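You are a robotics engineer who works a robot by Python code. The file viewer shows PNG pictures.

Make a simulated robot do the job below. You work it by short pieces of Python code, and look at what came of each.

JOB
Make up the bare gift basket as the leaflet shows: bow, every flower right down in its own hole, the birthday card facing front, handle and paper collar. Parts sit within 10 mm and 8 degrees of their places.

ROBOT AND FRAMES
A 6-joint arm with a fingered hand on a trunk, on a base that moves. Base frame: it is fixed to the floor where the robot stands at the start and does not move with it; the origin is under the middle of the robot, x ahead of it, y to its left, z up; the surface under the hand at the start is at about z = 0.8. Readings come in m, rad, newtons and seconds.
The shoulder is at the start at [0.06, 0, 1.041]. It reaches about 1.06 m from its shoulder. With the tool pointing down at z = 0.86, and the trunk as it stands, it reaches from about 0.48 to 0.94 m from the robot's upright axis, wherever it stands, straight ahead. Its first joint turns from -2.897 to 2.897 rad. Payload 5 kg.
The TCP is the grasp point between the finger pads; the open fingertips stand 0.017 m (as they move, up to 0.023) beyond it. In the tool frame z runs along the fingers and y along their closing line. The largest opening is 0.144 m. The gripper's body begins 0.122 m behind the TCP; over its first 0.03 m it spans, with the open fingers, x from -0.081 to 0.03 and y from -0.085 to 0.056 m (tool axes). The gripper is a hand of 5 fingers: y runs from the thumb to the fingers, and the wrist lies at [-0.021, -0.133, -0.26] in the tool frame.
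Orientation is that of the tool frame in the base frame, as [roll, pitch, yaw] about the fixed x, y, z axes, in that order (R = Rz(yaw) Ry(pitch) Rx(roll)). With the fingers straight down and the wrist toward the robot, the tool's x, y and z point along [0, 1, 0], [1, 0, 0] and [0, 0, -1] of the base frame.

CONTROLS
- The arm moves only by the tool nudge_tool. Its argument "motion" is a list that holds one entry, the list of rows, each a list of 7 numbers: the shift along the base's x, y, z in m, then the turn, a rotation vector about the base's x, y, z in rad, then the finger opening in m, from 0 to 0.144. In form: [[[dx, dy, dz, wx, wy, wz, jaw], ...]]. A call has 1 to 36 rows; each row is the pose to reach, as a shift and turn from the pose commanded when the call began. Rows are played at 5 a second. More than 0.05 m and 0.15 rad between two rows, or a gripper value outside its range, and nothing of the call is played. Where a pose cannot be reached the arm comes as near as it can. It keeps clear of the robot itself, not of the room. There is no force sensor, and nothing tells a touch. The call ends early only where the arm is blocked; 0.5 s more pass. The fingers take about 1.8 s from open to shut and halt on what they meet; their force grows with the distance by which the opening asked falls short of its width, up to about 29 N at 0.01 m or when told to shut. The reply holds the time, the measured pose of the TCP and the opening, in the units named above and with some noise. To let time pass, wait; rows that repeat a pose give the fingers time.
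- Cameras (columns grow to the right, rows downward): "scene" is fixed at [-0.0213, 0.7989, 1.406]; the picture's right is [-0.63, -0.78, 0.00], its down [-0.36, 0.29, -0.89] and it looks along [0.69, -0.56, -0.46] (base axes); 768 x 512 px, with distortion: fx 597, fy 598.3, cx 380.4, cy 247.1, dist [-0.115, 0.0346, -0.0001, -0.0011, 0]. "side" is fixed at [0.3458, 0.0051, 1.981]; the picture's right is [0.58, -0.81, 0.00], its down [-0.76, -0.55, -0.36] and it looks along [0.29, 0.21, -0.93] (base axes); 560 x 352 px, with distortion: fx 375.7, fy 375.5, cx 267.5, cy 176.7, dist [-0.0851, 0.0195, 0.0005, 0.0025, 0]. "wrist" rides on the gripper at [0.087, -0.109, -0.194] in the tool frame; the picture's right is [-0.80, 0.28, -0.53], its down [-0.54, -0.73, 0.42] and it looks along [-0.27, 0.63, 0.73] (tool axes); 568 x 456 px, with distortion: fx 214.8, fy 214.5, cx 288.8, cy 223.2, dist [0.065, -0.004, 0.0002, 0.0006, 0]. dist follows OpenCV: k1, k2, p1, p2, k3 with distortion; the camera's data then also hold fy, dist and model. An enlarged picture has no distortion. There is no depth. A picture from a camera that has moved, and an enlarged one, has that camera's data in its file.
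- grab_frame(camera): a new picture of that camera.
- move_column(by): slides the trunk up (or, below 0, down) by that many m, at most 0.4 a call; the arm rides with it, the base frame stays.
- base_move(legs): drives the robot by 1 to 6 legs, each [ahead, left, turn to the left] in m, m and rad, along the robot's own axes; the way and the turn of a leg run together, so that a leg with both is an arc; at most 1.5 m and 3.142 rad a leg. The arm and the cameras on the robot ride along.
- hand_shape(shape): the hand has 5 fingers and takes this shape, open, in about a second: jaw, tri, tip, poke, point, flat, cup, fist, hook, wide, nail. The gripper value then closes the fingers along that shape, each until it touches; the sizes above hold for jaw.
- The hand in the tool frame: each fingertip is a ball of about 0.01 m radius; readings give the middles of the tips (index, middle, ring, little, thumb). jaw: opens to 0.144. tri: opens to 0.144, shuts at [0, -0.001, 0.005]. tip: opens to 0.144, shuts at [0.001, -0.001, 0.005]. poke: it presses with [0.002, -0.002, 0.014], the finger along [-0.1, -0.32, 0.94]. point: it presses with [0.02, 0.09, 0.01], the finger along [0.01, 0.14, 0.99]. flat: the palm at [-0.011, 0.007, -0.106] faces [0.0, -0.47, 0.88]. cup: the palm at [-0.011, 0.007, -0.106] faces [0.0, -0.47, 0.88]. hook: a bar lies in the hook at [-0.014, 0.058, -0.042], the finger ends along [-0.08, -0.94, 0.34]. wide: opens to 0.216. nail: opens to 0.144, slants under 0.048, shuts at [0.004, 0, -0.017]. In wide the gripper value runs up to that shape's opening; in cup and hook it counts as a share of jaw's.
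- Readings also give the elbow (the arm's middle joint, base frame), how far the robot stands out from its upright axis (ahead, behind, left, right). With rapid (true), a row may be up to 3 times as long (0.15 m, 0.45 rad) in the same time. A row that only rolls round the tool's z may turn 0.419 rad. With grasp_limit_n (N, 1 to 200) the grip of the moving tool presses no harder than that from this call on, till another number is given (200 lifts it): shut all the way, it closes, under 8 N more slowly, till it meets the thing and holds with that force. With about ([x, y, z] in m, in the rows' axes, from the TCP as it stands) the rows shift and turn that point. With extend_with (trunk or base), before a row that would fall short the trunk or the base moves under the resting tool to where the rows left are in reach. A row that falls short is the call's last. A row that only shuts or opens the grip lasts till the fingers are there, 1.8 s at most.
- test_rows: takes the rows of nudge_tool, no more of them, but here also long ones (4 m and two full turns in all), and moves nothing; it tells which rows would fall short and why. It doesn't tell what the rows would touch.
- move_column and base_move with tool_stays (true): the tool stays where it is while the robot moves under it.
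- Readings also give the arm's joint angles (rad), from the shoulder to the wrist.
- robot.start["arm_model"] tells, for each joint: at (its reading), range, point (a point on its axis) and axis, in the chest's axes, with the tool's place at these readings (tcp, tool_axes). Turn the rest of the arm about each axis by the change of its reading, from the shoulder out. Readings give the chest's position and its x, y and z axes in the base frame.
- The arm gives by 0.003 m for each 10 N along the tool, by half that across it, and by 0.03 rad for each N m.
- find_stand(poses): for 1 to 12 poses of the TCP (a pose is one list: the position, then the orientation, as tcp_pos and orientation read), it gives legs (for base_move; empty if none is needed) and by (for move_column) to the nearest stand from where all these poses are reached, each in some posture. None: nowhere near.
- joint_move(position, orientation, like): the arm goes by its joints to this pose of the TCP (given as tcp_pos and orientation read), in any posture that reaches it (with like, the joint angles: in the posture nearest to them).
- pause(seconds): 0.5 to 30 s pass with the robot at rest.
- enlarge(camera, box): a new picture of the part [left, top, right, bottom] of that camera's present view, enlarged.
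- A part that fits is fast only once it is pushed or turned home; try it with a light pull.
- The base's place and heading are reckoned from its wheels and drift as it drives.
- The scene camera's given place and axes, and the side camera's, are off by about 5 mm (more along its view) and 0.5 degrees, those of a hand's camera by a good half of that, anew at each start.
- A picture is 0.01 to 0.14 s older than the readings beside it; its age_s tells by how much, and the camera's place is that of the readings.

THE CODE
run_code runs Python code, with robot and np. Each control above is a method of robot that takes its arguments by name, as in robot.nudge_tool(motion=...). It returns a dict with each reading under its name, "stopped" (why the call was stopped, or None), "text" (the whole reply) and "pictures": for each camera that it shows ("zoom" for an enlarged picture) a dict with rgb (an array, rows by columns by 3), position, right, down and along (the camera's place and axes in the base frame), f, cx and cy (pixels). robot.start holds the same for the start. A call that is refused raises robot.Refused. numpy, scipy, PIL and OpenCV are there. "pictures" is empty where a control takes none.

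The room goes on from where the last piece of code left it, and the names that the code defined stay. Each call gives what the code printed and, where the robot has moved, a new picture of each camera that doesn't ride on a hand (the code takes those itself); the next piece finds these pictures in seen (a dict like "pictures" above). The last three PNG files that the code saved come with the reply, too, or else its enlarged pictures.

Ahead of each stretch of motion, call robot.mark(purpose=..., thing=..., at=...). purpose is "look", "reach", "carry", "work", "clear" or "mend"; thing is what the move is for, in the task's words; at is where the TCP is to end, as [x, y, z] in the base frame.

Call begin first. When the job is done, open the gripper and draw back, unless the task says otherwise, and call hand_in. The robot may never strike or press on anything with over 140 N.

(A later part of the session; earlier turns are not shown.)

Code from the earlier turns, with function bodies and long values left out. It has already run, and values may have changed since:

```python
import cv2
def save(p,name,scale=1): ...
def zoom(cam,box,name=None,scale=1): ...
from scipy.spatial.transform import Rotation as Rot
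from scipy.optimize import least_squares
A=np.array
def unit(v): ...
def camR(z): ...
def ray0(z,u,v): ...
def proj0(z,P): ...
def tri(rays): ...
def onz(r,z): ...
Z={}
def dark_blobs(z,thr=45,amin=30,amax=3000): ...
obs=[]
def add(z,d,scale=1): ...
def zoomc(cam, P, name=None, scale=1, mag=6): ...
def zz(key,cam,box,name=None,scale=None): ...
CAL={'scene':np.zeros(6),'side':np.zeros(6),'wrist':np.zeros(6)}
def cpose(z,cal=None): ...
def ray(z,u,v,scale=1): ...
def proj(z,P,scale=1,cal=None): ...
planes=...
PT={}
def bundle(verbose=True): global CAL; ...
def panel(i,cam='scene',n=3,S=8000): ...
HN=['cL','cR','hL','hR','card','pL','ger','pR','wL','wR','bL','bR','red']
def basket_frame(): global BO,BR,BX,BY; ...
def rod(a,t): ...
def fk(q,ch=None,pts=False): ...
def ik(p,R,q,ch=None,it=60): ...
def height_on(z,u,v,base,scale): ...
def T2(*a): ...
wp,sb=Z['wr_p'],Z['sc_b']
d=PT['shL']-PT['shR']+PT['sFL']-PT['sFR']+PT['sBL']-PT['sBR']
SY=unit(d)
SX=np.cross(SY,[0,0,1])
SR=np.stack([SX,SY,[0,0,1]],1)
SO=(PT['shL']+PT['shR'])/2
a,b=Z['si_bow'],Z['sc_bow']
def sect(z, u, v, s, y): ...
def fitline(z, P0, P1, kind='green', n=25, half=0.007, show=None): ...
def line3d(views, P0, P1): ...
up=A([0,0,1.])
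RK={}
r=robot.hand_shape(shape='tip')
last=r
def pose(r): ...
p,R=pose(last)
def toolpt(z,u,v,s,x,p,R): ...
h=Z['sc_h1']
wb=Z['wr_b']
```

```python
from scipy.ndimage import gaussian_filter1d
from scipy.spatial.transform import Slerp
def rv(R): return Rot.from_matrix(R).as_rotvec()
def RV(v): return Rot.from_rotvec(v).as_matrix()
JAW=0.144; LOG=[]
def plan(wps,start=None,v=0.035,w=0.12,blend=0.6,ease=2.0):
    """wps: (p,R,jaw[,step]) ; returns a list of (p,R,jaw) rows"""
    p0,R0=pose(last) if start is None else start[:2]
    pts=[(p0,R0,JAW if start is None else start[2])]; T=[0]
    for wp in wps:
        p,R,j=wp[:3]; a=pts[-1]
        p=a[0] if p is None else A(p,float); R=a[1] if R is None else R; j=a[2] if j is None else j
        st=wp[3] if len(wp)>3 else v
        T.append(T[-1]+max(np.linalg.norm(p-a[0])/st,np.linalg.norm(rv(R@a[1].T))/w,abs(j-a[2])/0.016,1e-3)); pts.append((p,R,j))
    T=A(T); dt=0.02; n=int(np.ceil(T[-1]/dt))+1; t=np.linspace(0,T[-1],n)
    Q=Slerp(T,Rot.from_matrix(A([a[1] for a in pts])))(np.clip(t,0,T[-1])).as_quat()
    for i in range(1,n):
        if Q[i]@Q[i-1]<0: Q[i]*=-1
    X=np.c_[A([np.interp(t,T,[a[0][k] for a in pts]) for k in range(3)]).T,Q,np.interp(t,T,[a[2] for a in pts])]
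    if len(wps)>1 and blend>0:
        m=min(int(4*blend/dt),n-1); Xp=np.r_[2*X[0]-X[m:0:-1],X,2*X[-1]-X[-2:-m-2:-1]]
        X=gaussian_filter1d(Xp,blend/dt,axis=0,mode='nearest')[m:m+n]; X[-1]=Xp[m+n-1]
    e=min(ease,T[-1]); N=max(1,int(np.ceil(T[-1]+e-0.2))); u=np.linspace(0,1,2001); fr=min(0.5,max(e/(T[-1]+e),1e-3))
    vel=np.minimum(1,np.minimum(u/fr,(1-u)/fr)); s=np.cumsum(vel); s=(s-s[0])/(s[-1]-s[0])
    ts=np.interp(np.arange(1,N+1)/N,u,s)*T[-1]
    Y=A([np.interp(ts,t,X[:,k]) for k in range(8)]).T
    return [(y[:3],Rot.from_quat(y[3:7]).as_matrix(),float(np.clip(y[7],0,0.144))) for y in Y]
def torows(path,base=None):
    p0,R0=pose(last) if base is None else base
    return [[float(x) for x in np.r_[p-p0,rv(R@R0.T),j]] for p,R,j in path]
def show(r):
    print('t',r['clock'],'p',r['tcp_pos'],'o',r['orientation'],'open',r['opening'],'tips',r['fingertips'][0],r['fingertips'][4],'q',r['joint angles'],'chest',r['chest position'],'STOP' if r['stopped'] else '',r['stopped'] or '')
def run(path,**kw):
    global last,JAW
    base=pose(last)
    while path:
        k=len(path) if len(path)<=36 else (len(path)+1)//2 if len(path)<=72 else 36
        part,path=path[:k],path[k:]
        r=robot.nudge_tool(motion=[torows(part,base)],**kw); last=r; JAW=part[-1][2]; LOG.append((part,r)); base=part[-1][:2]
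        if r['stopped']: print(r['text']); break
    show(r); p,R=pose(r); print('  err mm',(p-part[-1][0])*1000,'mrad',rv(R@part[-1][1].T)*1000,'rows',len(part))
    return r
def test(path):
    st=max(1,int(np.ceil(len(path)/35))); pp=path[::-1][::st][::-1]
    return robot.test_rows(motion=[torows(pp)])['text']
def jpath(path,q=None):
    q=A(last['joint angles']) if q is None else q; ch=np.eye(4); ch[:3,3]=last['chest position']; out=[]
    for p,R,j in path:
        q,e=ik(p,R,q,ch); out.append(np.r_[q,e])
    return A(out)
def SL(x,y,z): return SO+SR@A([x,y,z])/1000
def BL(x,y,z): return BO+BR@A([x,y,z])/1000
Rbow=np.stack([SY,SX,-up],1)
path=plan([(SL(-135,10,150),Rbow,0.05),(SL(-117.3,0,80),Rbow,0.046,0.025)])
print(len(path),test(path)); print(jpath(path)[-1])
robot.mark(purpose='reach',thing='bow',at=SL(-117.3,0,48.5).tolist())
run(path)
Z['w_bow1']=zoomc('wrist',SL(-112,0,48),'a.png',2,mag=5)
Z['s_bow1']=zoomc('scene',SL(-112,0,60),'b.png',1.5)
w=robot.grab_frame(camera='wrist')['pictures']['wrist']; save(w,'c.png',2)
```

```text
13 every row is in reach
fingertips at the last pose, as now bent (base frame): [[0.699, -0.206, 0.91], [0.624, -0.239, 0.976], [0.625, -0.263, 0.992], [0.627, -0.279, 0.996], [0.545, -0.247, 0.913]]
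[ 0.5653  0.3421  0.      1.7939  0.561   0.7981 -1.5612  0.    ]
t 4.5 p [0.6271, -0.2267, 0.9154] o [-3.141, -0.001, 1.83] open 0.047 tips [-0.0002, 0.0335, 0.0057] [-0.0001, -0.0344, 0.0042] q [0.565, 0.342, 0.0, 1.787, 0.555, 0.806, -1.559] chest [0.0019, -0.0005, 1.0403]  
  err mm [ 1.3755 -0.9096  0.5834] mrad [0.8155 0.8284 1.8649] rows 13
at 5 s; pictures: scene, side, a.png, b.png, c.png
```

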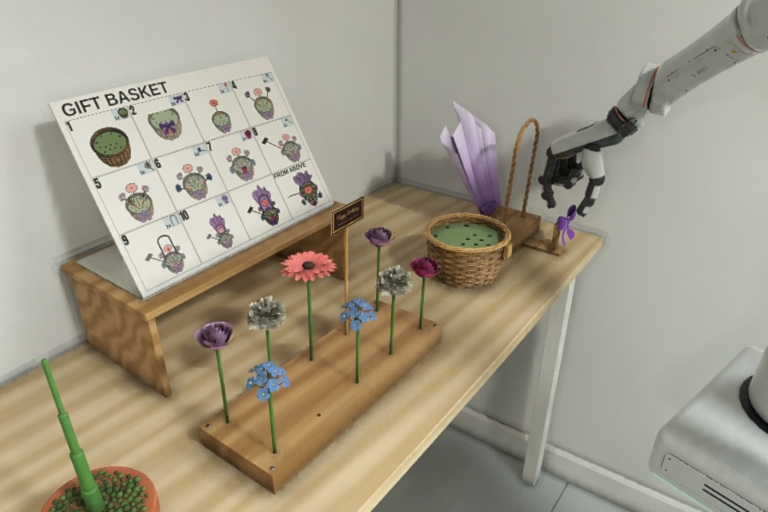

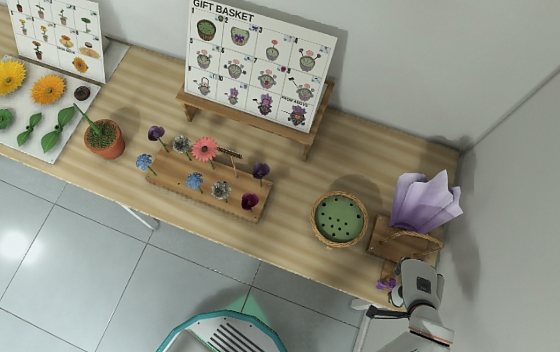

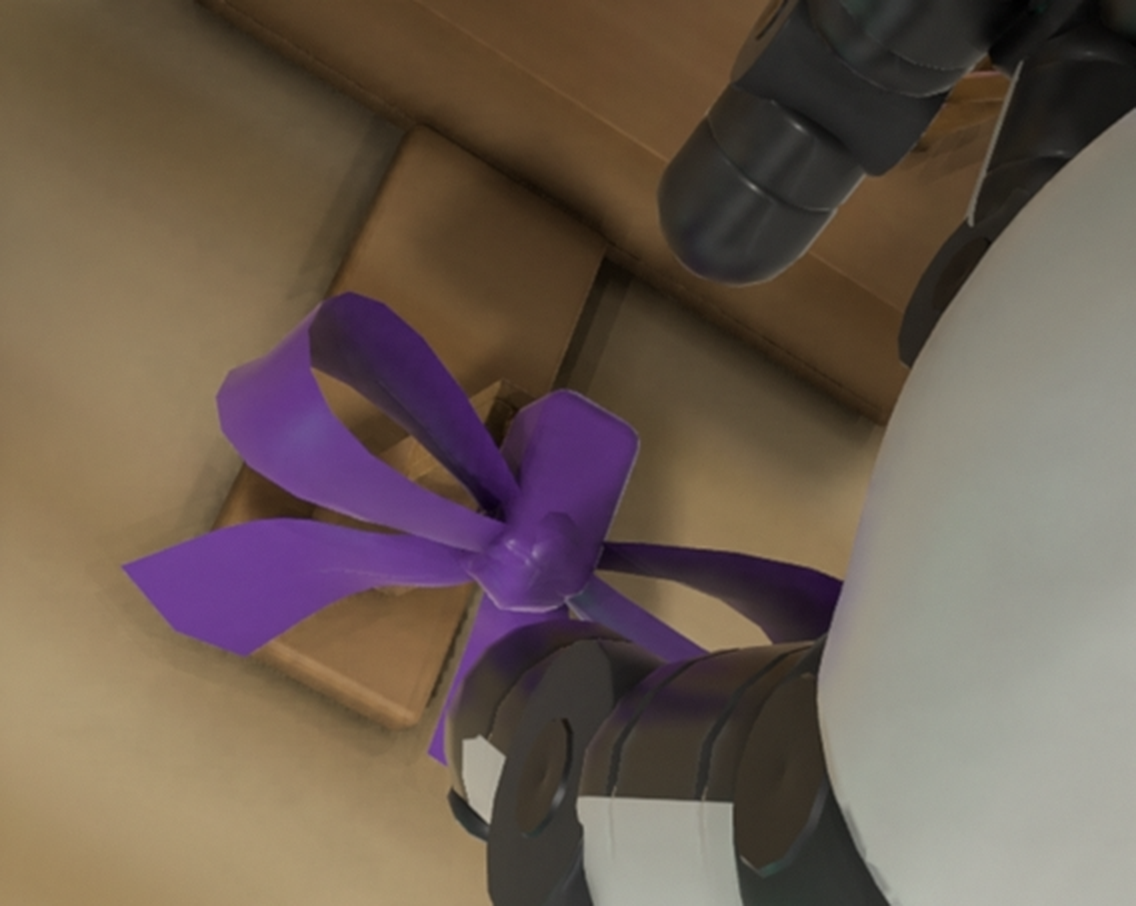

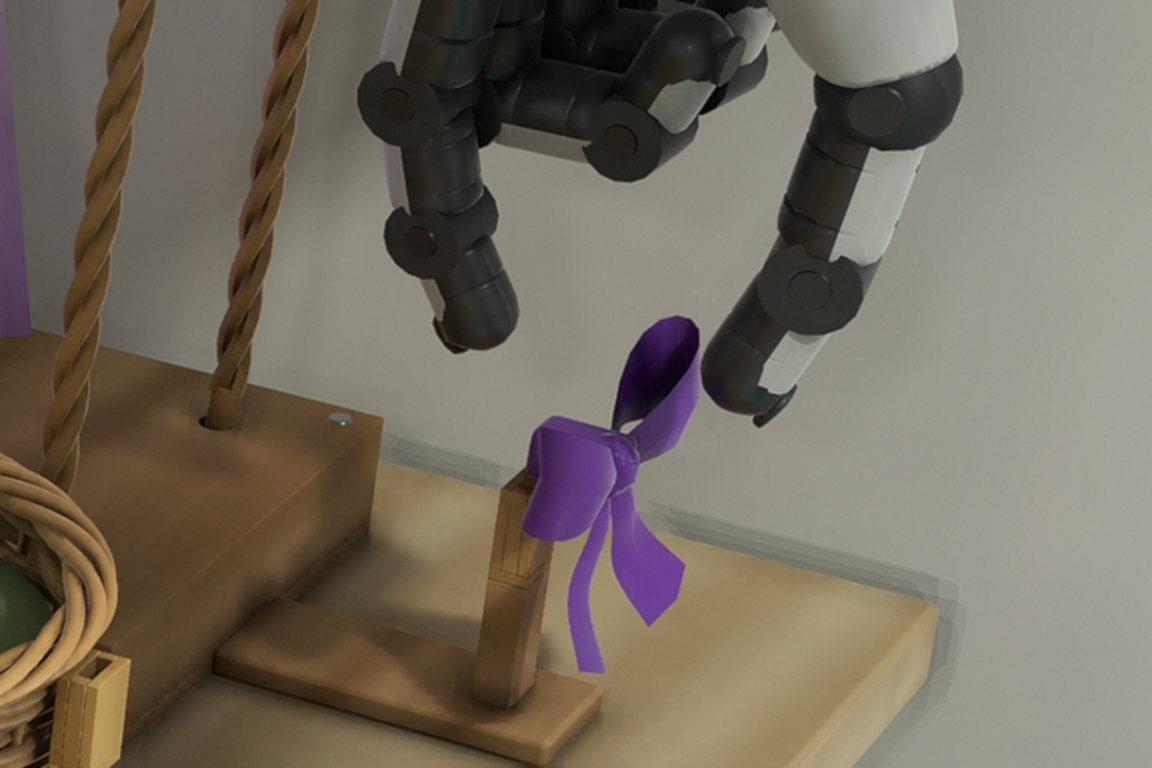

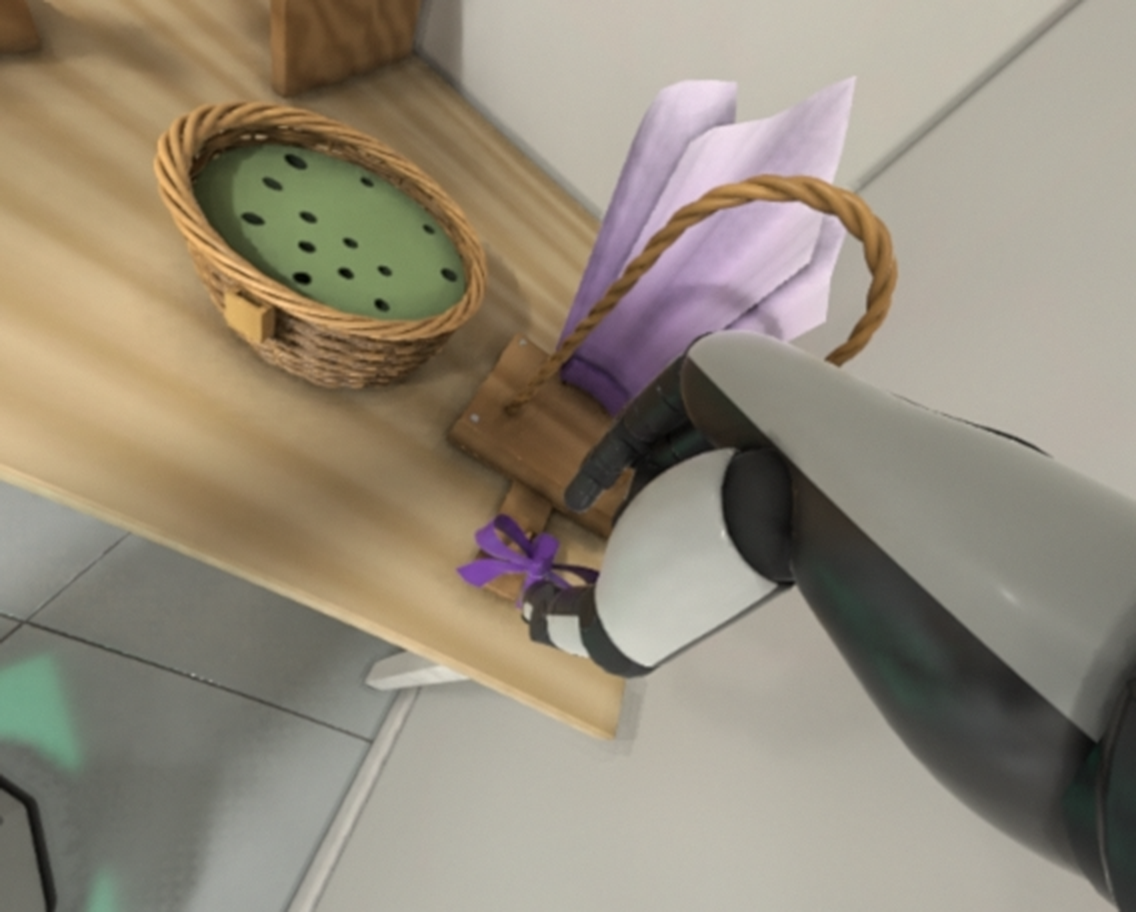

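```python
ST={}
def skey(z): return tuple(np.round(z['position'],4)) if z['cam']=='wrist' else None
def cpose(z,cal=None):
    c=(cal or CAL)[z['cam']]+ST.get(skey(z),0); R0=camR(z)
    return A(z['position'])+R0@c[:3], R0@RV(c[3:])
def findholes(z,names=None,tol=0.0035):
    names=names or HN
    g=z['rgb'].astype(np.float32); out={}
    o,Rc=cpose(z)
    for n in names:
        c=proj(z,PT[n]); dep=(PT[n]-o)@Rc[:,2]
        if dep<0.05: continue
        # rectify a patch onto the foam plane
        k=8000; N=int(0.011*k); U,V=np.meshgrid(np.arange(-N,N+1),np.arange(-N,N+1))
        P=PT[n]+(U[...,None]*BX+V[...,None]*BY)/k; q=proj(z,P).astype(np.float32)
        if not(15<c[0]<g.shape[1]-15 and 15<c[1]<g.shape[0]-15): continue
        im=cv2.remap(g,q[...,0],q[...,1],cv2.INTER_LINEAR); G=im[...,1]
        lo=np.percentile(G,5); hi=np.percentile(G,60)
        if hi-lo<20: continue
        m=(G<(lo*0.4+hi*0.6)).astype(np.uint8); nn,l,st,cc=cv2.connectedComponentsWithStats(m)
        for i in range(1,nn):
            ar=st[i,4]/k/k*1e6; off=np.linalg.norm(cc[i]-N)/k
            if off>tol or not 30<ar<125: continue
            if st[i,0]==0 or st[i,1]==0 or st[i,0]+st[i,2]>2*N or st[i,1]+st[i,3]>2*N: continue
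            mm=(l==i).astype(np.uint8); ring=(cv2.dilate(mm,np.ones((17,17),np.uint8))>0)&~(cv2.dilate(mm,np.ones((9,9),np.uint8))>0)
            col=im[ring]; gr=(col[:,1]-col[:,0])/(col[:,1]+1)
            if np.percentile(gr,4)<0.04 or col[:,1].std()>0.13*col[:,1].mean(): continue
            cn=max(cv2.findContours(mm,cv2.RETR_EXTERNAL,cv2.CHAIN_APPROX_NONE)[0],key=len); el=cv2.fitEllipse(cn)
            if abs(st[i,4]/(np.pi/4*(el[1][0]+1)*(el[1][1]+1))-1)>0.04 or el[1][1]/el[1][0]>1.55: continue
            Pw=PT[n]+((cc[i][0]-N)*BX+(cc[i][1]-N)*BY)/k
            out[n]=(proj(z,Pw),(Pw-PT[n])*1000,np.round(A(el[1])/k*1000,1))
    return out
tobs=[] # (world point from robot readings, z,u,v)
def bundle(verbose=True):
    global CAL
    names=sorted(set(o[0] for o in obs)); idx={n:i for i,n in enumerate(names)}
    sts=sorted(set(skey(o[1]) for o in obs if o[1]['cam']=='wrist')); si={s:i+1 for i,s in enumerate(sts)}; si[None]=0
    for n in names:
        if n not in PT:
            rs=[ray(z,u,v) for m,z,u,v in obs if m==n]; PT[n]=tri(rs)[0] if len(rs)>1 and np.linalg.norm(rs[0][0]-rs[-1][0])>.05 else onz(rs[0],0.85)
    x0=np.concatenate([CAL['scene'],CAL['side'],CAL['wrist']]+[ST.get(s,np.zeros(6)) for s in sts]+[PT[n] for n in names]); m=18+6*len(sts)
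    sig=A([.004,.004,.008,.006,.006,.006]*2+[.002,.002,.003,.003,.003,.003]+[.0003,.0003,.0003,.001,.001,.001]*len(sts))
    al=obs+tobs; ci=A([['scene','side','wrist'].index(o[1]['cam']) for o in al]); sj=A([si.get(skey(o[1]),0) for o in al]); pi_=A([idx[o[0]] for o in obs])
    R0=A([camR(o[1]) for o in al]); O=A([o[1]['position'] for o in al]); F=A([o[1]['f'] for o in al]); C=A([[o[1]['cx']-o[2],o[1]['cy']-o[3]] for o in al])
    TP=A([o[0] for o in tobs]).reshape(-1,3); W=np.r_[np.full(len(obs),0.6),np.full(len(tobs),2.5)]
    pls=[[idx[n] for n in pl if n in idx] for pl in planes]
    def f(x,det=False):
        c=x[:18].reshape(3,6)[ci]+np.r_[np.zeros((1,6)),x[18:m].reshape(-1,6)][sj]; P=x[m:].reshape(-1,3)
        q=np.einsum('ni,nij->nj',np.einsum('ni,nij->nj',np.r_[P[pi_],TP]-O,R0)-c[:,:3],RV(c[:,3:]))
        r=C+F[:,None]*q[:,:2]/q[:,2:]
        if det: return r
        return np.concatenate([(r/W[:,None]).ravel(),x[:m]/sig]+[(P[pl,2]-P[pl,2].mean())/0.0001 for pl in pls if pl])
    x=least_squares(f,x0,loss='soft_l1',x_scale=0.001).x; CAL={'scene':x[:6],'side':x[6:12],'wrist':x[12:18]}
    for i,s in enumerate(sts): ST[s]=x[18+6*i:24+6*i]
    for n in names: PT[n]=x[m:].reshape(-1,3)[idx[n]]
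    r=f(x,True)
    if verbose:
        print({k:np.round(v*1000,1) for k,v in CAL.items()},'rms',np.sqrt((r[:len(obs)]**2).mean()))
        print('stations',np.round(x[18:m].reshape(-1,6)[-4:]*1000,2))
        for o,e in zip(al,r):
            if np.abs(e).max()>2: print('  big',o[0],o[1]['cam'],e)
    frames()
def frames():
    global SY,SX,SR,SO
    basket_frame()
    d=PT['shL']-PT['shR']+PT['sFL']-PT['sFR']+PT['sBL']-PT['sBR']; d[2]=0; SY=unit(d); SX=np.cross(SY,[0,0,1]); SR=np.stack([SX,SY,[0,0,1]],1); SO=(PT['shL']+PT['shR'])/2
zw=zoomc('wrist',BO,'a.png',2,mag=3.5); hw=findholes(zw,tol=0.005)
for n in hw: print(n,hw[n][1:]); obs.append((n,zw,*hw[n][0]))
zs=zoomc('side',BO); hs=findholes(zs)
for n in hs: print('side',n,hs[n][1:]); obs.append((n,zs,*hs[n][0]))
Z['w_b2']=zw
Z['w_st']=zoomc('wrist',SL(20,60,0),'b.png',2,mag=5)
p,R=pose(last); tips=p+A(last['fingertips'])@R.T
print(proj(Z['s_bow1'],tips[[0,4]],1.5),proj(Z['w_bow1'],tips[[0,4]],2))
bundle(); print(BO,SO)
print(proj(Z['s_bow1'],tips[[0,4]],1.5),proj(Z['w_bow1'],tips[[0,4]],2))
```

```text
cL (array([ 1.3232, -2.9204,  0.    ]), array([8.5, 8.6]))
cR (array([ 1.2   , -2.6872,  0.    ]), array([8.6, 8.7]))
hL (array([ 1.518 , -2.9419,  0.    ]), array([11.7, 12. ]))
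hR (array([ 1.22  , -2.5699,  0.    ]), array([12. , 12.1]))
card (array([ 1.6582, -2.8384,  0.    ]), array([ 8.9, 10.2]))
pL (array([ 1.6652, -2.7745,  0.    ]), array([8.7, 9. ]))
ger (array([ 1.5599, -2.7061,  0.    ]), array([8.5, 8.6]))
pR (array([ 1.5368, -2.6272,  0.    ]), array([8.7, 9.1]))
wL (array([ 1.674 , -2.7076,  0.    ]), array([8.7, 9. ]))
wR (array([ 1.6597, -2.6143,  0.    ]), array([8.7, 8.9]))
bL (array([ 1.7721, -2.7119,  0.    ]), array([ 8.8, 10.1]))
bR (array([ 1.6084, -2.5326,  0.    ]), array([ 8.8, 10. ]))
red (array([ 1.7896, -2.5698,  0.    ]), array([8.8, 9.8]))
side cL (array([ 0.0807, -0.0411,  0.    ]), array([8.6, 8.8]))
side cR (array([0.0897, 0.0078, 0.    ]), array([8.7, 8.8]))
side hL (array([0.0512, 0.022 , 0.    ]), array([12. , 12.3]))
side hR (array([ 0.0019, -0.0332,  0.    ]), array([12. , 12.2]))
side card (array([0.0789, 0.0134, 0.    ]), array([ 9.1, 10.4]))
side pL (array([ 0.0852, -0.0053,  0.    ]), array([8.9, 9.2]))
side ger (array([ 0.0663, -0.0244,  0.    ]), array([8.7, 8.7]))
side pR (array([ 0.0869, -0.0253,  0.    ]), array([8.9, 9.2]))
side wL (array([ 0.0312, -0.0119,  0.    ]), array([8.9, 9.1]))
side wR (array([0.0619, 0.0057, 0.    ]), array([8.8, 9.1]))
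side bL (array([0.0412, 0.0635, 0.    ]), array([ 8.9, 10.3]))
side bR (array([ 0.054 , -0.0058,  0.    ]), array([ 9. , 10.3]))
side red (array([0.0578, 0.0282, 0.    ]), array([ 9. , 10.1]))
[[472.3083 297.7768]
 [746.0913 357.2846]] [[758.9469 192.6649]
 [577.7967 730.0359]]
{'scene': array([-2.8,  1.3, -7.3, -0.1, -4.1,  1.1]), 'side': array([-1.3,  1.2,  1.8, -4.2, -3. , -5.4]), 'wrist': array([ 0. , -1.3,  0.5,  1.8, -0.2, -1.4])} rms 0.22949978284818
stations [[ 0.12 -0.09  0.06  0.33  0.35  0.19]
 [-0.12  0.07 -0.05 -0.14 -0.37 -0.35]]
[0.6989 0.0014 0.8744] [ 0.744  -0.1962  0.8319]
[[486.6017 294.5338]
 [759.7707 353.963 ]] [[766.109  206.8407]
 [584.8738 747.2564]]
at 5 s; pictures: a.png, b.png
```

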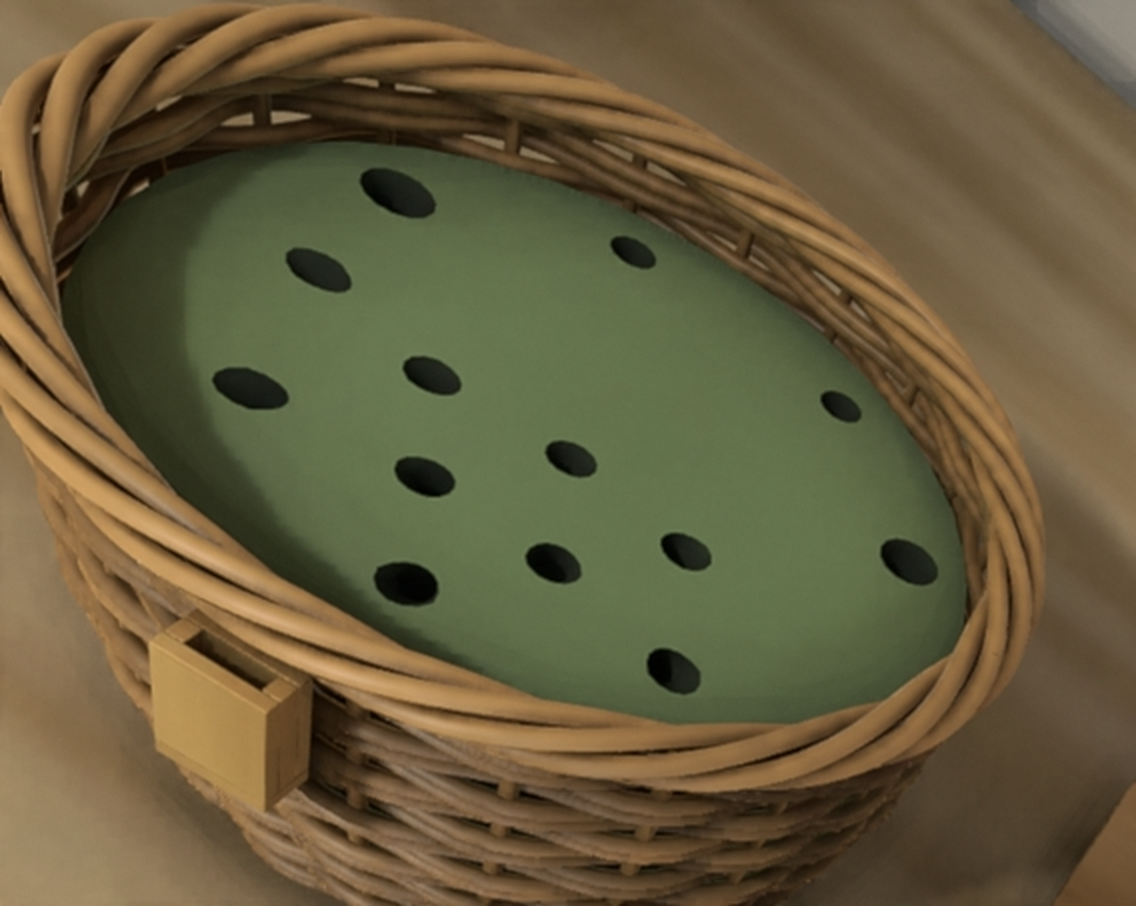

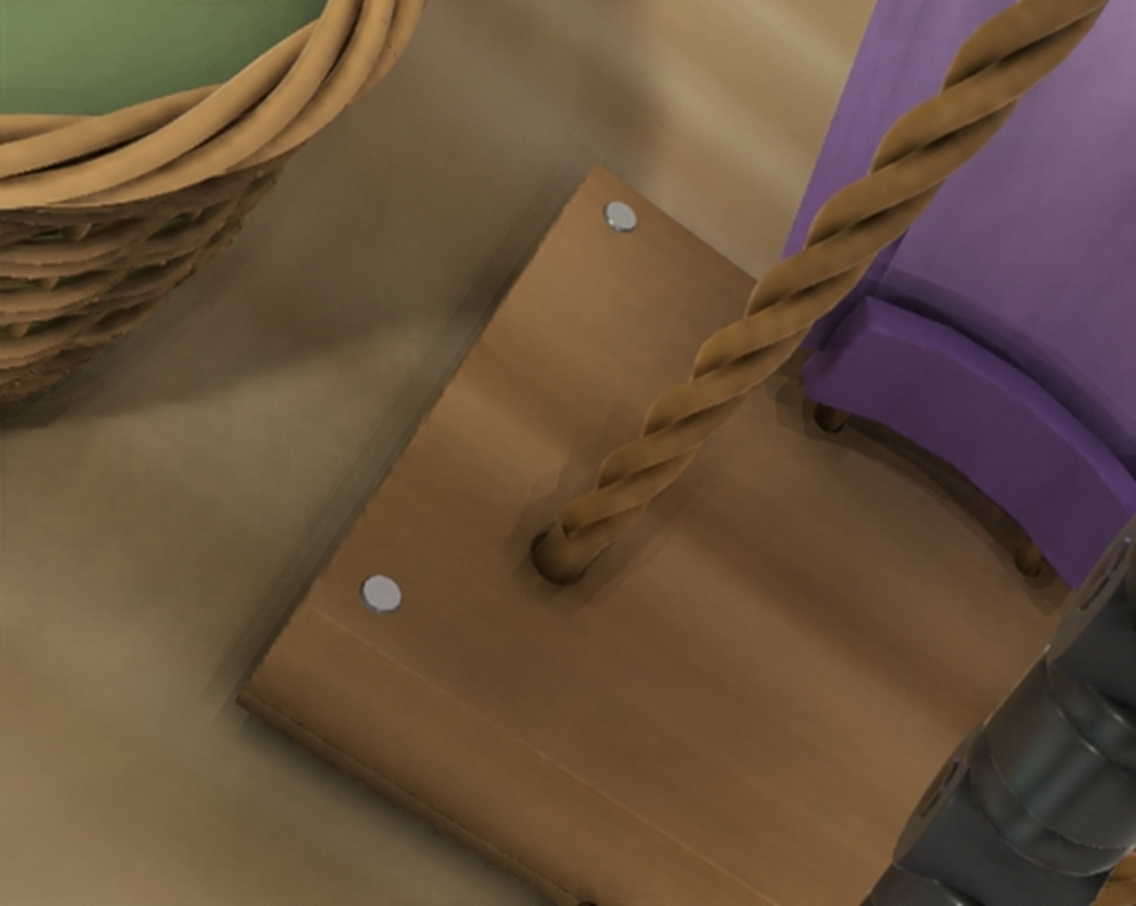

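```python
add(Z['w_st'],dict(sBL=(621,214),sFL=(382,592),shL=(560,558)),2)
add(Z['w_b2'],dict(pkFL=(186,646),pkFR=(262,694),pkBL=(205,628),pkoFL=(149,639),pkoFR=(269,714),pkbFR=(265,811)),2)
add(Z['sc_pk'],dict(pkFL=(600,368),pkFR=(646,329),pkBL=(573,358),pkoFL=(608,384),pkoFR=(679,327),pkbFR=(658,526)),1.5)
add(Z['wr_p'],dict(pkFL=(526,489),pkFR=(593,505),pkBL=(529,467),pkoFL=(506,487),pkoFR=(607,510),pkbFR=(546,567)),2)
add(Z['w_bow1'],dict(tailLo=(122,567),tailLi=(246,656)),2); add(Z['si_bow'],dict(tailLo=(201,362),tailLi=(323,417)),2)
bundle(); print(BO,SO)
for n in ['pkFL','pkFR','pkBL','pkoFL','pkoFR','pkbFR']: print(n,(PT[n]-BO)@BR*1000)
P,e=T2((Z['s_bow1'],480,311,1.5),(Z['w_bow1'],743,200,2)); print('index ball',(P-p)@R*1000,e)
for n,a,b in [('blockBR',(637,436),(553,308)),('post top BL',(500,380),(466,431)),('knot top',(552,530),(655,342))]:
    P,e=T2((Z['w_bow1'],*a,2),(Z['sc_bow'],*b,1.5)); print(n,(P-SO)@SR*1000,e)
def overlay(z,name,pts=(),circles=(),lines=(),scale=None):
    scale=scale or (1.5 if z['cam']=='scene' else 2)
    im=cv2.resize(z['rgb'],None,fx=scale,fy=scale,interpolation=cv2.INTER_CUBIC); o,Rc=cpose(z)
    I=lambda P:tuple(int(round(x*16)) for x in np.clip(proj(z,P,scale),-1e5,1e5))
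    for P in pts: cv2.circle(im,I(P),2*16,(255,0,0),-1,cv2.LINE_AA,4)
    for P,r in circles:
        d=unit(P-o); e1=unit(np.cross(d,[0.1,0.2,1])); e2=np.cross(d,e1); c=[P+r*(np.cos(t)*e1+np.sin(t)*e2) for t in np.linspace(0,2*np.pi,37)]
        for a,b in zip(c,c[1:]): cv2.line(im,I(a),I(b),(255,255,0),1,cv2.LINE_AA,4)
    for a,b in lines: cv2.line(im,I(a),I(b),(0,255,255),1,cv2.LINE_AA,4)
    save(im,name)
def boxlines(F,lo,hi):
    c=lambda i:F(*[(lo,hi)[(i>>k)&1][k] for k in range(3)])
    return [(c(i),c(i|1<<k)) for i in range(8) for k in range(3) if not i>>k&1]
L=boxlines(SL,(-127,-7,36),(-104.5,7,48.5))
overlay(Z['w_bow1'],'a.png',circles=[(t,0.0105) for t in tips[[0,4]]],lines=L)
overlay(Z['s_bow1'],'b.png',circles=[(t,0.0105) for t in tips[[0,4]]],lines=L)
```

```text
{'scene': array([-3.2,  1.1, -6.4, -0.3, -3.6,  1.4]), 'side': array([-1.1,  1.2,  2.1, -4.4, -2.7, -4.7]), 'wrist': array([ 0.3, -1. ,  0.7,  1.5,  0.2, -0.9])} rms 0.6499584638973637
stations [[ 0.12 -0.06  0.04  0.53  0.48  0.39]
 [-0.12  0.04 -0.03 -0.33 -0.45 -0.52]]
  big shL side [2.5726 0.0355]
  big pkoFL wrist [-0.6372  5.4512]
  big pkoFR wrist [0.0156 8.1839]
[0.6991 0.0009 0.8742] [ 0.7443 -0.1972  0.8315]
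pkFL [-89.2396   5.2282  12.7916]
pkFR [-89.4926  -5.9445  12.9491]
pkBL [-85.9695   5.3873  13.2159]
pkoFL [-91.5895   8.5137  13.0052]
pkoFR [-92.0524  -8.7266  12.8376]
pkbFR [-92.3281  -8.4801 -11.4693]
index ball [ 0.9101 34.4377  9.5947] 1.0
blockBR [-106.142    -6.1099   47.8911] 0.1
post top BL [-100.6132    8.0041   31.5536] 0.0
knot top [-123.787     0.8205   49.7987] 0.6
at 5 s; pictures: a.png, b.png
```

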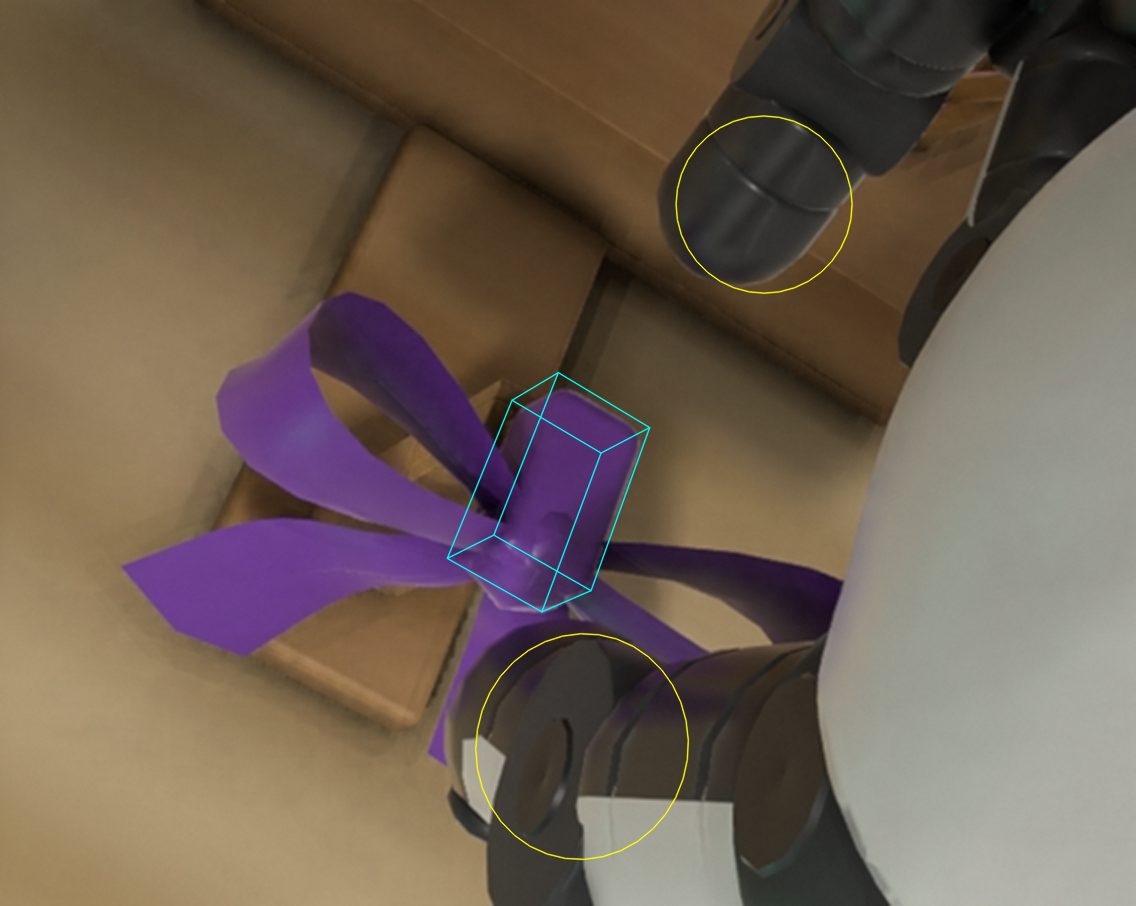

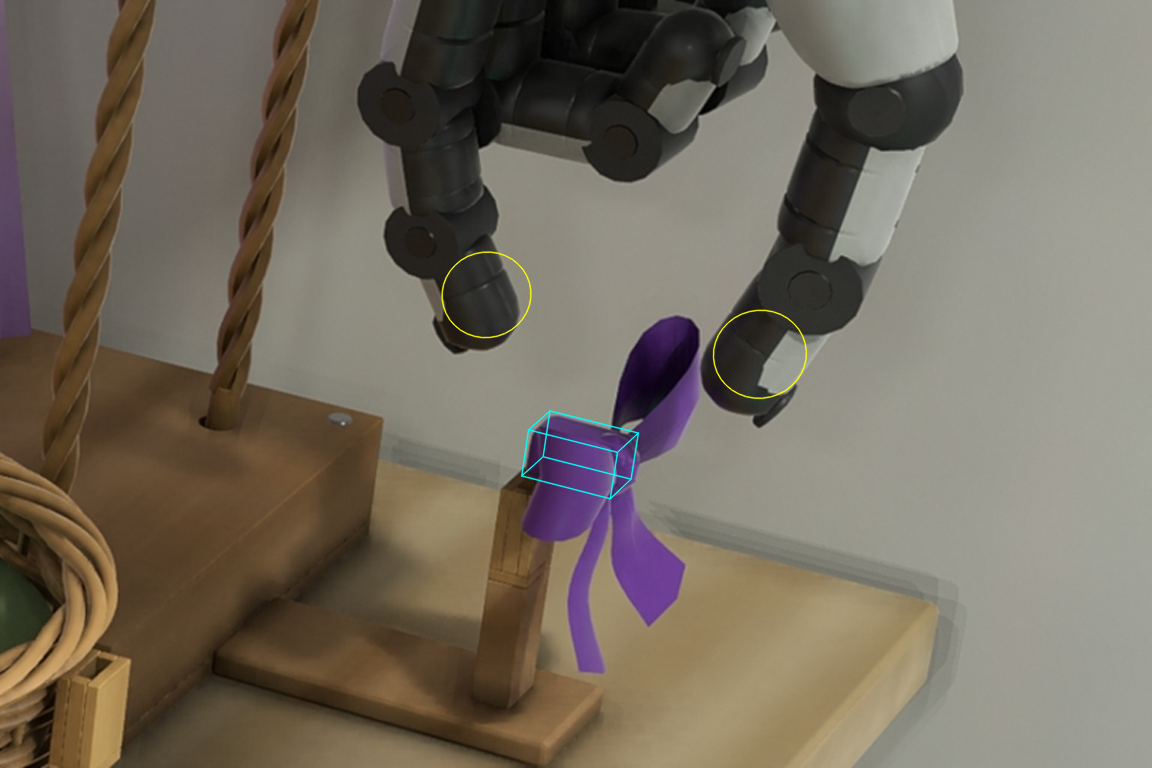

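```python
obs[:]=[o for o in obs if not(o[0].startswith('pko') and o[1] is Z['wr_p'])]
bundle(); Rbow=np.stack([SY,SX,-up],1)
g=SL(-119,-0.5,51)
path=plan([(g,Rbow,0.040,0.014)])
run(path)
Z['w2']=zoomc('wrist',SL(-115,0,45),'a.png',2,mag=6); Z['s2']=zoomc('scene',SL(-115,0,45),'b.png',1.5,mag=9)
```

```text
{'scene': array([-2.8,  1.3, -6.9, -0.1, -4.2,  1.3]), 'side': array([-1.5,  1.3,  2. , -4.2, -2.7, -5.2]), 'wrist': array([ 0.1, -1.4,  0.7,  1.6, -0.1, -1.4])} rms 0.29716940996155294
stations [[ 0.13 -0.09  0.05  0.44  0.35  0.28]
 [-0.13  0.06 -0.04 -0.25 -0.37 -0.45]]
  big shL side [2.5658 0.031 ]
t 5.9 p [0.6278, -0.2266, 0.8823] o [-3.141, -0.001, 1.83] open 0.0395 tips [0.0004, 0.0308, 0.0057] [0.0001, -0.0313, 0.0036] q [0.564, 0.391, 0.0, 1.808, 0.632, 0.749, -1.62] chest [0.002, -0.0005, 1.0403]  
  err mm [-1.7091  1.1289 -0.1425] mrad [ 0.8146  0.8292 -0.1361] rows 5
at 6 s; pictures: scene, side, a.png, b.png
```

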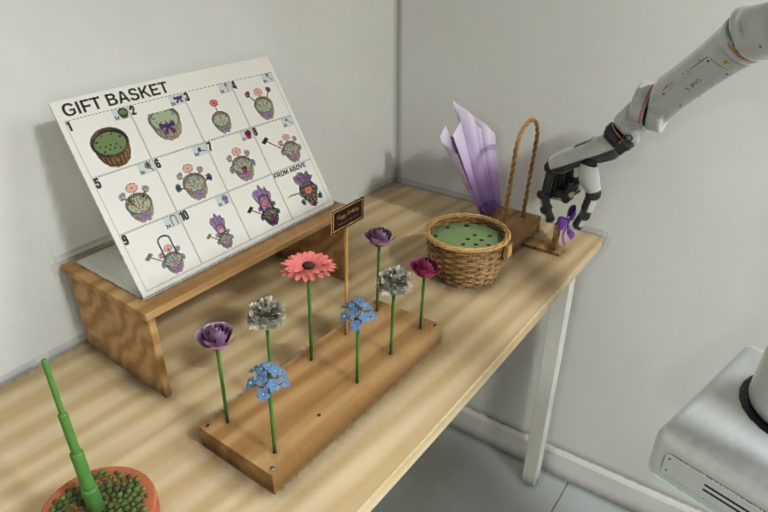

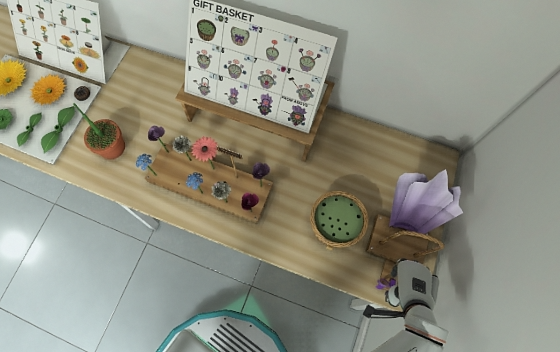

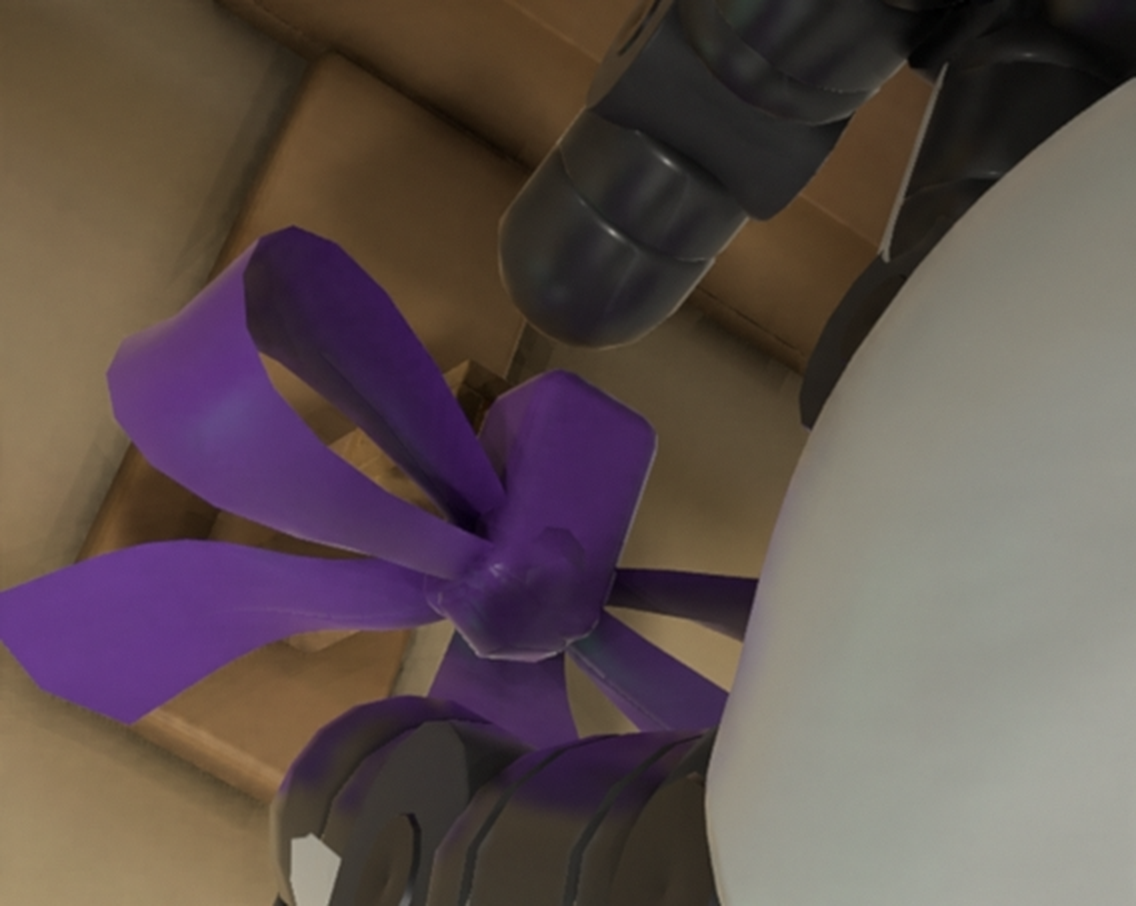

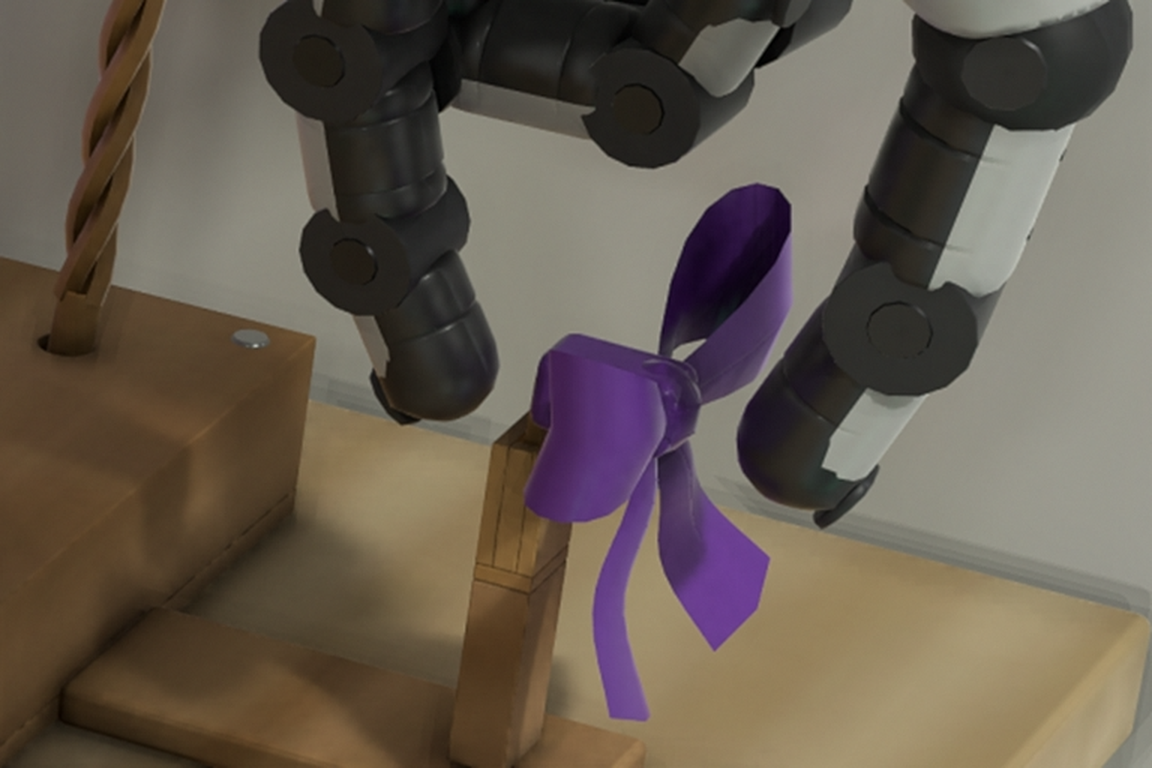

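```python
P,e=T2((Z['s2'],441,362,1.5),(Z['w2'],597,250,2)); p,R=pose(last); print('index ball',(P-SO)@SR*1000,(P-p)@R*1000,e)
# track the commanded pose
CMD=[A([0.525,-0.006,1.14]),Rot.from_euler('xyz',[np.pi,0,np.pi/2]).as_matrix()]
prev=[A([0.5244,-0.0061,1.1389]),Rot.from_euler('xyz',[3.141,0,1.568]).as_matrix()]
for part,r in LOG:
    CMD=[CMD[0]+part[-1][0]-prev[0],part[-1][1]@prev[1].T@CMD[1]]; prev=pose(r); print('meas-cmd',(prev[0]-CMD[0])*1000,rv(prev[1]@CMD[1].T)*1000)
def run(path,ref='meas',**kw):
    global last,JAW,CMD
    base=pose(last) if ref=='meas' else tuple(CMD)
    while path:
        k=len(path) if len(path)<=36 else (len(path)+1)//2 if len(path)<=72 else 36
        part,path=path[:k],path[k:]
        r=robot.nudge_tool(motion=[torows(part,base)],**kw); last=r; JAW=part[-1][2]; LOG.append((part,r))
        CMD=[CMD[0]+part[-1][0]-base[0],part[-1][1]@base[1].T@CMD[1]]; base=part[-1][:2]
        if r['stopped']: print(r['text']); CMD=list(pose(r)); break
    show(r); p,R=pose(r); print('  err mm',np.round((p-part[-1][0])*1000,1),'mrad',np.round(rv(R@part[-1][1].T)*1000),'| meas-cmd',np.round((p-CMD[0])*1000,1),np.round(rv(R@CMD[1].T)*1000),'rows',len(part))
    return r
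g=SL(-118.7,-0.6,51.5)
run([(g,Rbow,0.034),(g,Rbow,0.0)],grasp_limit_n=10)
Z['w3']=zoomc('wrist',SL(-115,0,45),'a.png',2,mag=6); Z['s3']=zoomc('scene',SL(-115,0,45),'b.png',1.5,mag=9)
```

```text
index ball [-88.5297   3.0673  41.1175] [ 2.0325 31.8383  9.7232] 0.8
meas-cmd [ 0.7755 -1.0096 -0.5166] [ 0.9649  0.2563 -0.9317]
meas-cmd [-0.9336  0.1192 -0.6591] [ 1.7799  1.0852 -1.0675]
t 7.8 p [0.6309, -0.2278, 0.8833] o [3.141, -0.001, 1.83] open 0.0179 tips [0.0013, 0.0181, 0.0065] [0.0004, -0.0215, 0.004] q [0.564, 0.396, 0.0, 1.799, 0.63, 0.752, -1.616] chest [0.0021, -0.0005, 1.0403]  
  err mm [ 1.1 -0.1  0.4] mrad [ 1. -0. -0.] | meas-cmd [ 0.1  0.1 -0.3] [ 3.  1. -1.] rows 2
at 8 s; pictures: scene, side, a.png, b.png
```

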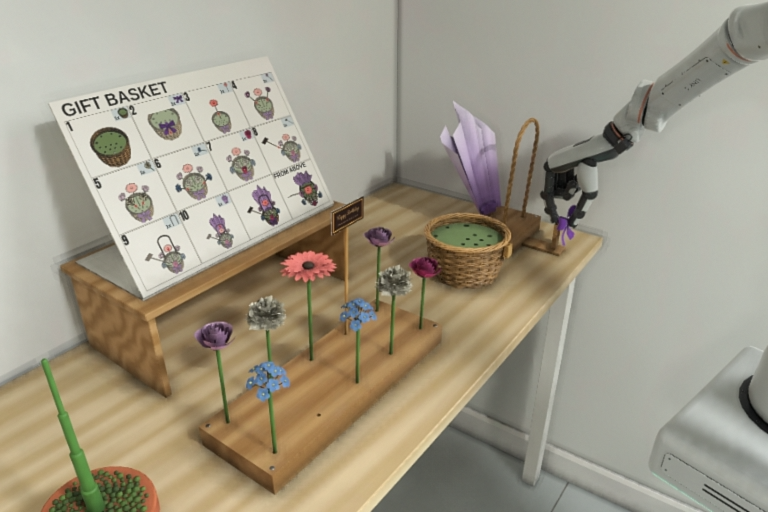

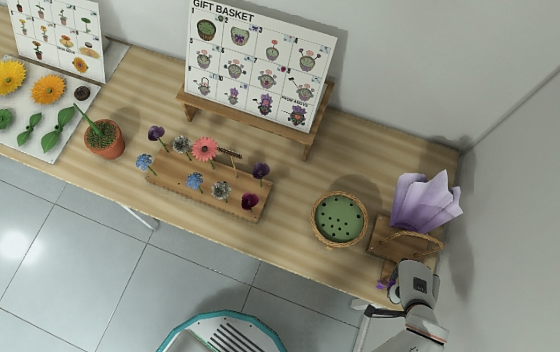

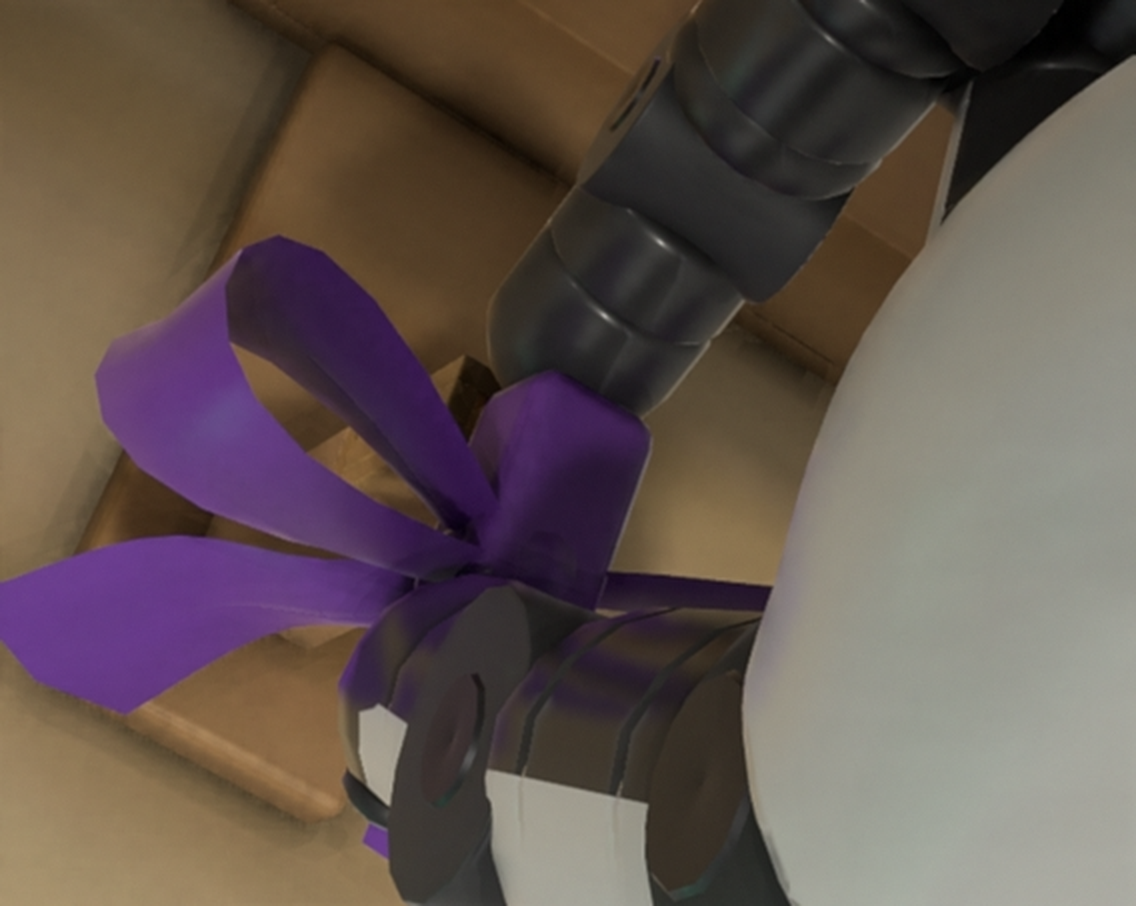

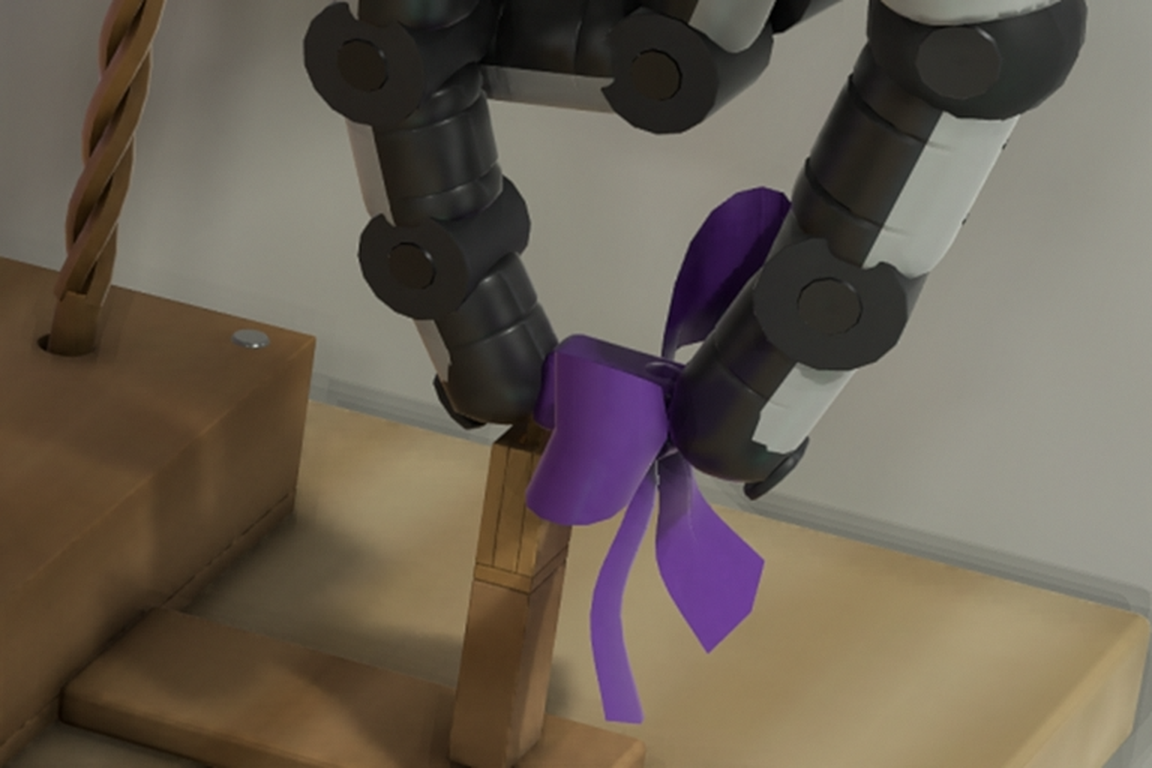

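```python
p,R=pose(last); slotS=SL(-104.8,-0.3,31.6)
relp=(p-slotS)@SR; relR=SR.T@R; print(relp*1000)
slotB=BL(-87.7,-0.3,13.0); Rb=BR@relR; seat=slotB+BR@relp
robot.mark(purpose='carry',thing='bow',at=seat.tolist())
path=plan([(p+up*0.036,R,0,0.011),(p+up*0.07+SY*0.03,R,0),(seat+up*0.056-BY*0.02,Rb,0),(seat+up*0.039,Rb,0,0.015)])
run(path)
Z['w4']=zoomc('wrist',slotB+up*0.02,'a.png',2,mag=6); Z['s4']=zoomc('scene',slotB+up*0.02,'b.png',1.5,mag=9)
```

```text
[-12.8739  -0.6254  20.2575]
t 10.9 p [0.6016, -0.0257, 0.9456] o [3.142, -0.003, 1.85] open 0.017 tips [0.0013, 0.0181, 0.0065] [0.0004, -0.0215, 0.004] q [0.199, 0.056, 0.0, 2.075, 0.469, 0.583, -1.098] chest [0.0006, 0.0002, 1.0402]  
  err mm [-1.1  1.6 -0.9] mrad [ 2.  2. -0.] | meas-cmd [-0.9  1.7 -1.2] [ 5.  2. -1.] rows 13
at 11 s; pictures: scene, side, a.png, b.png
```

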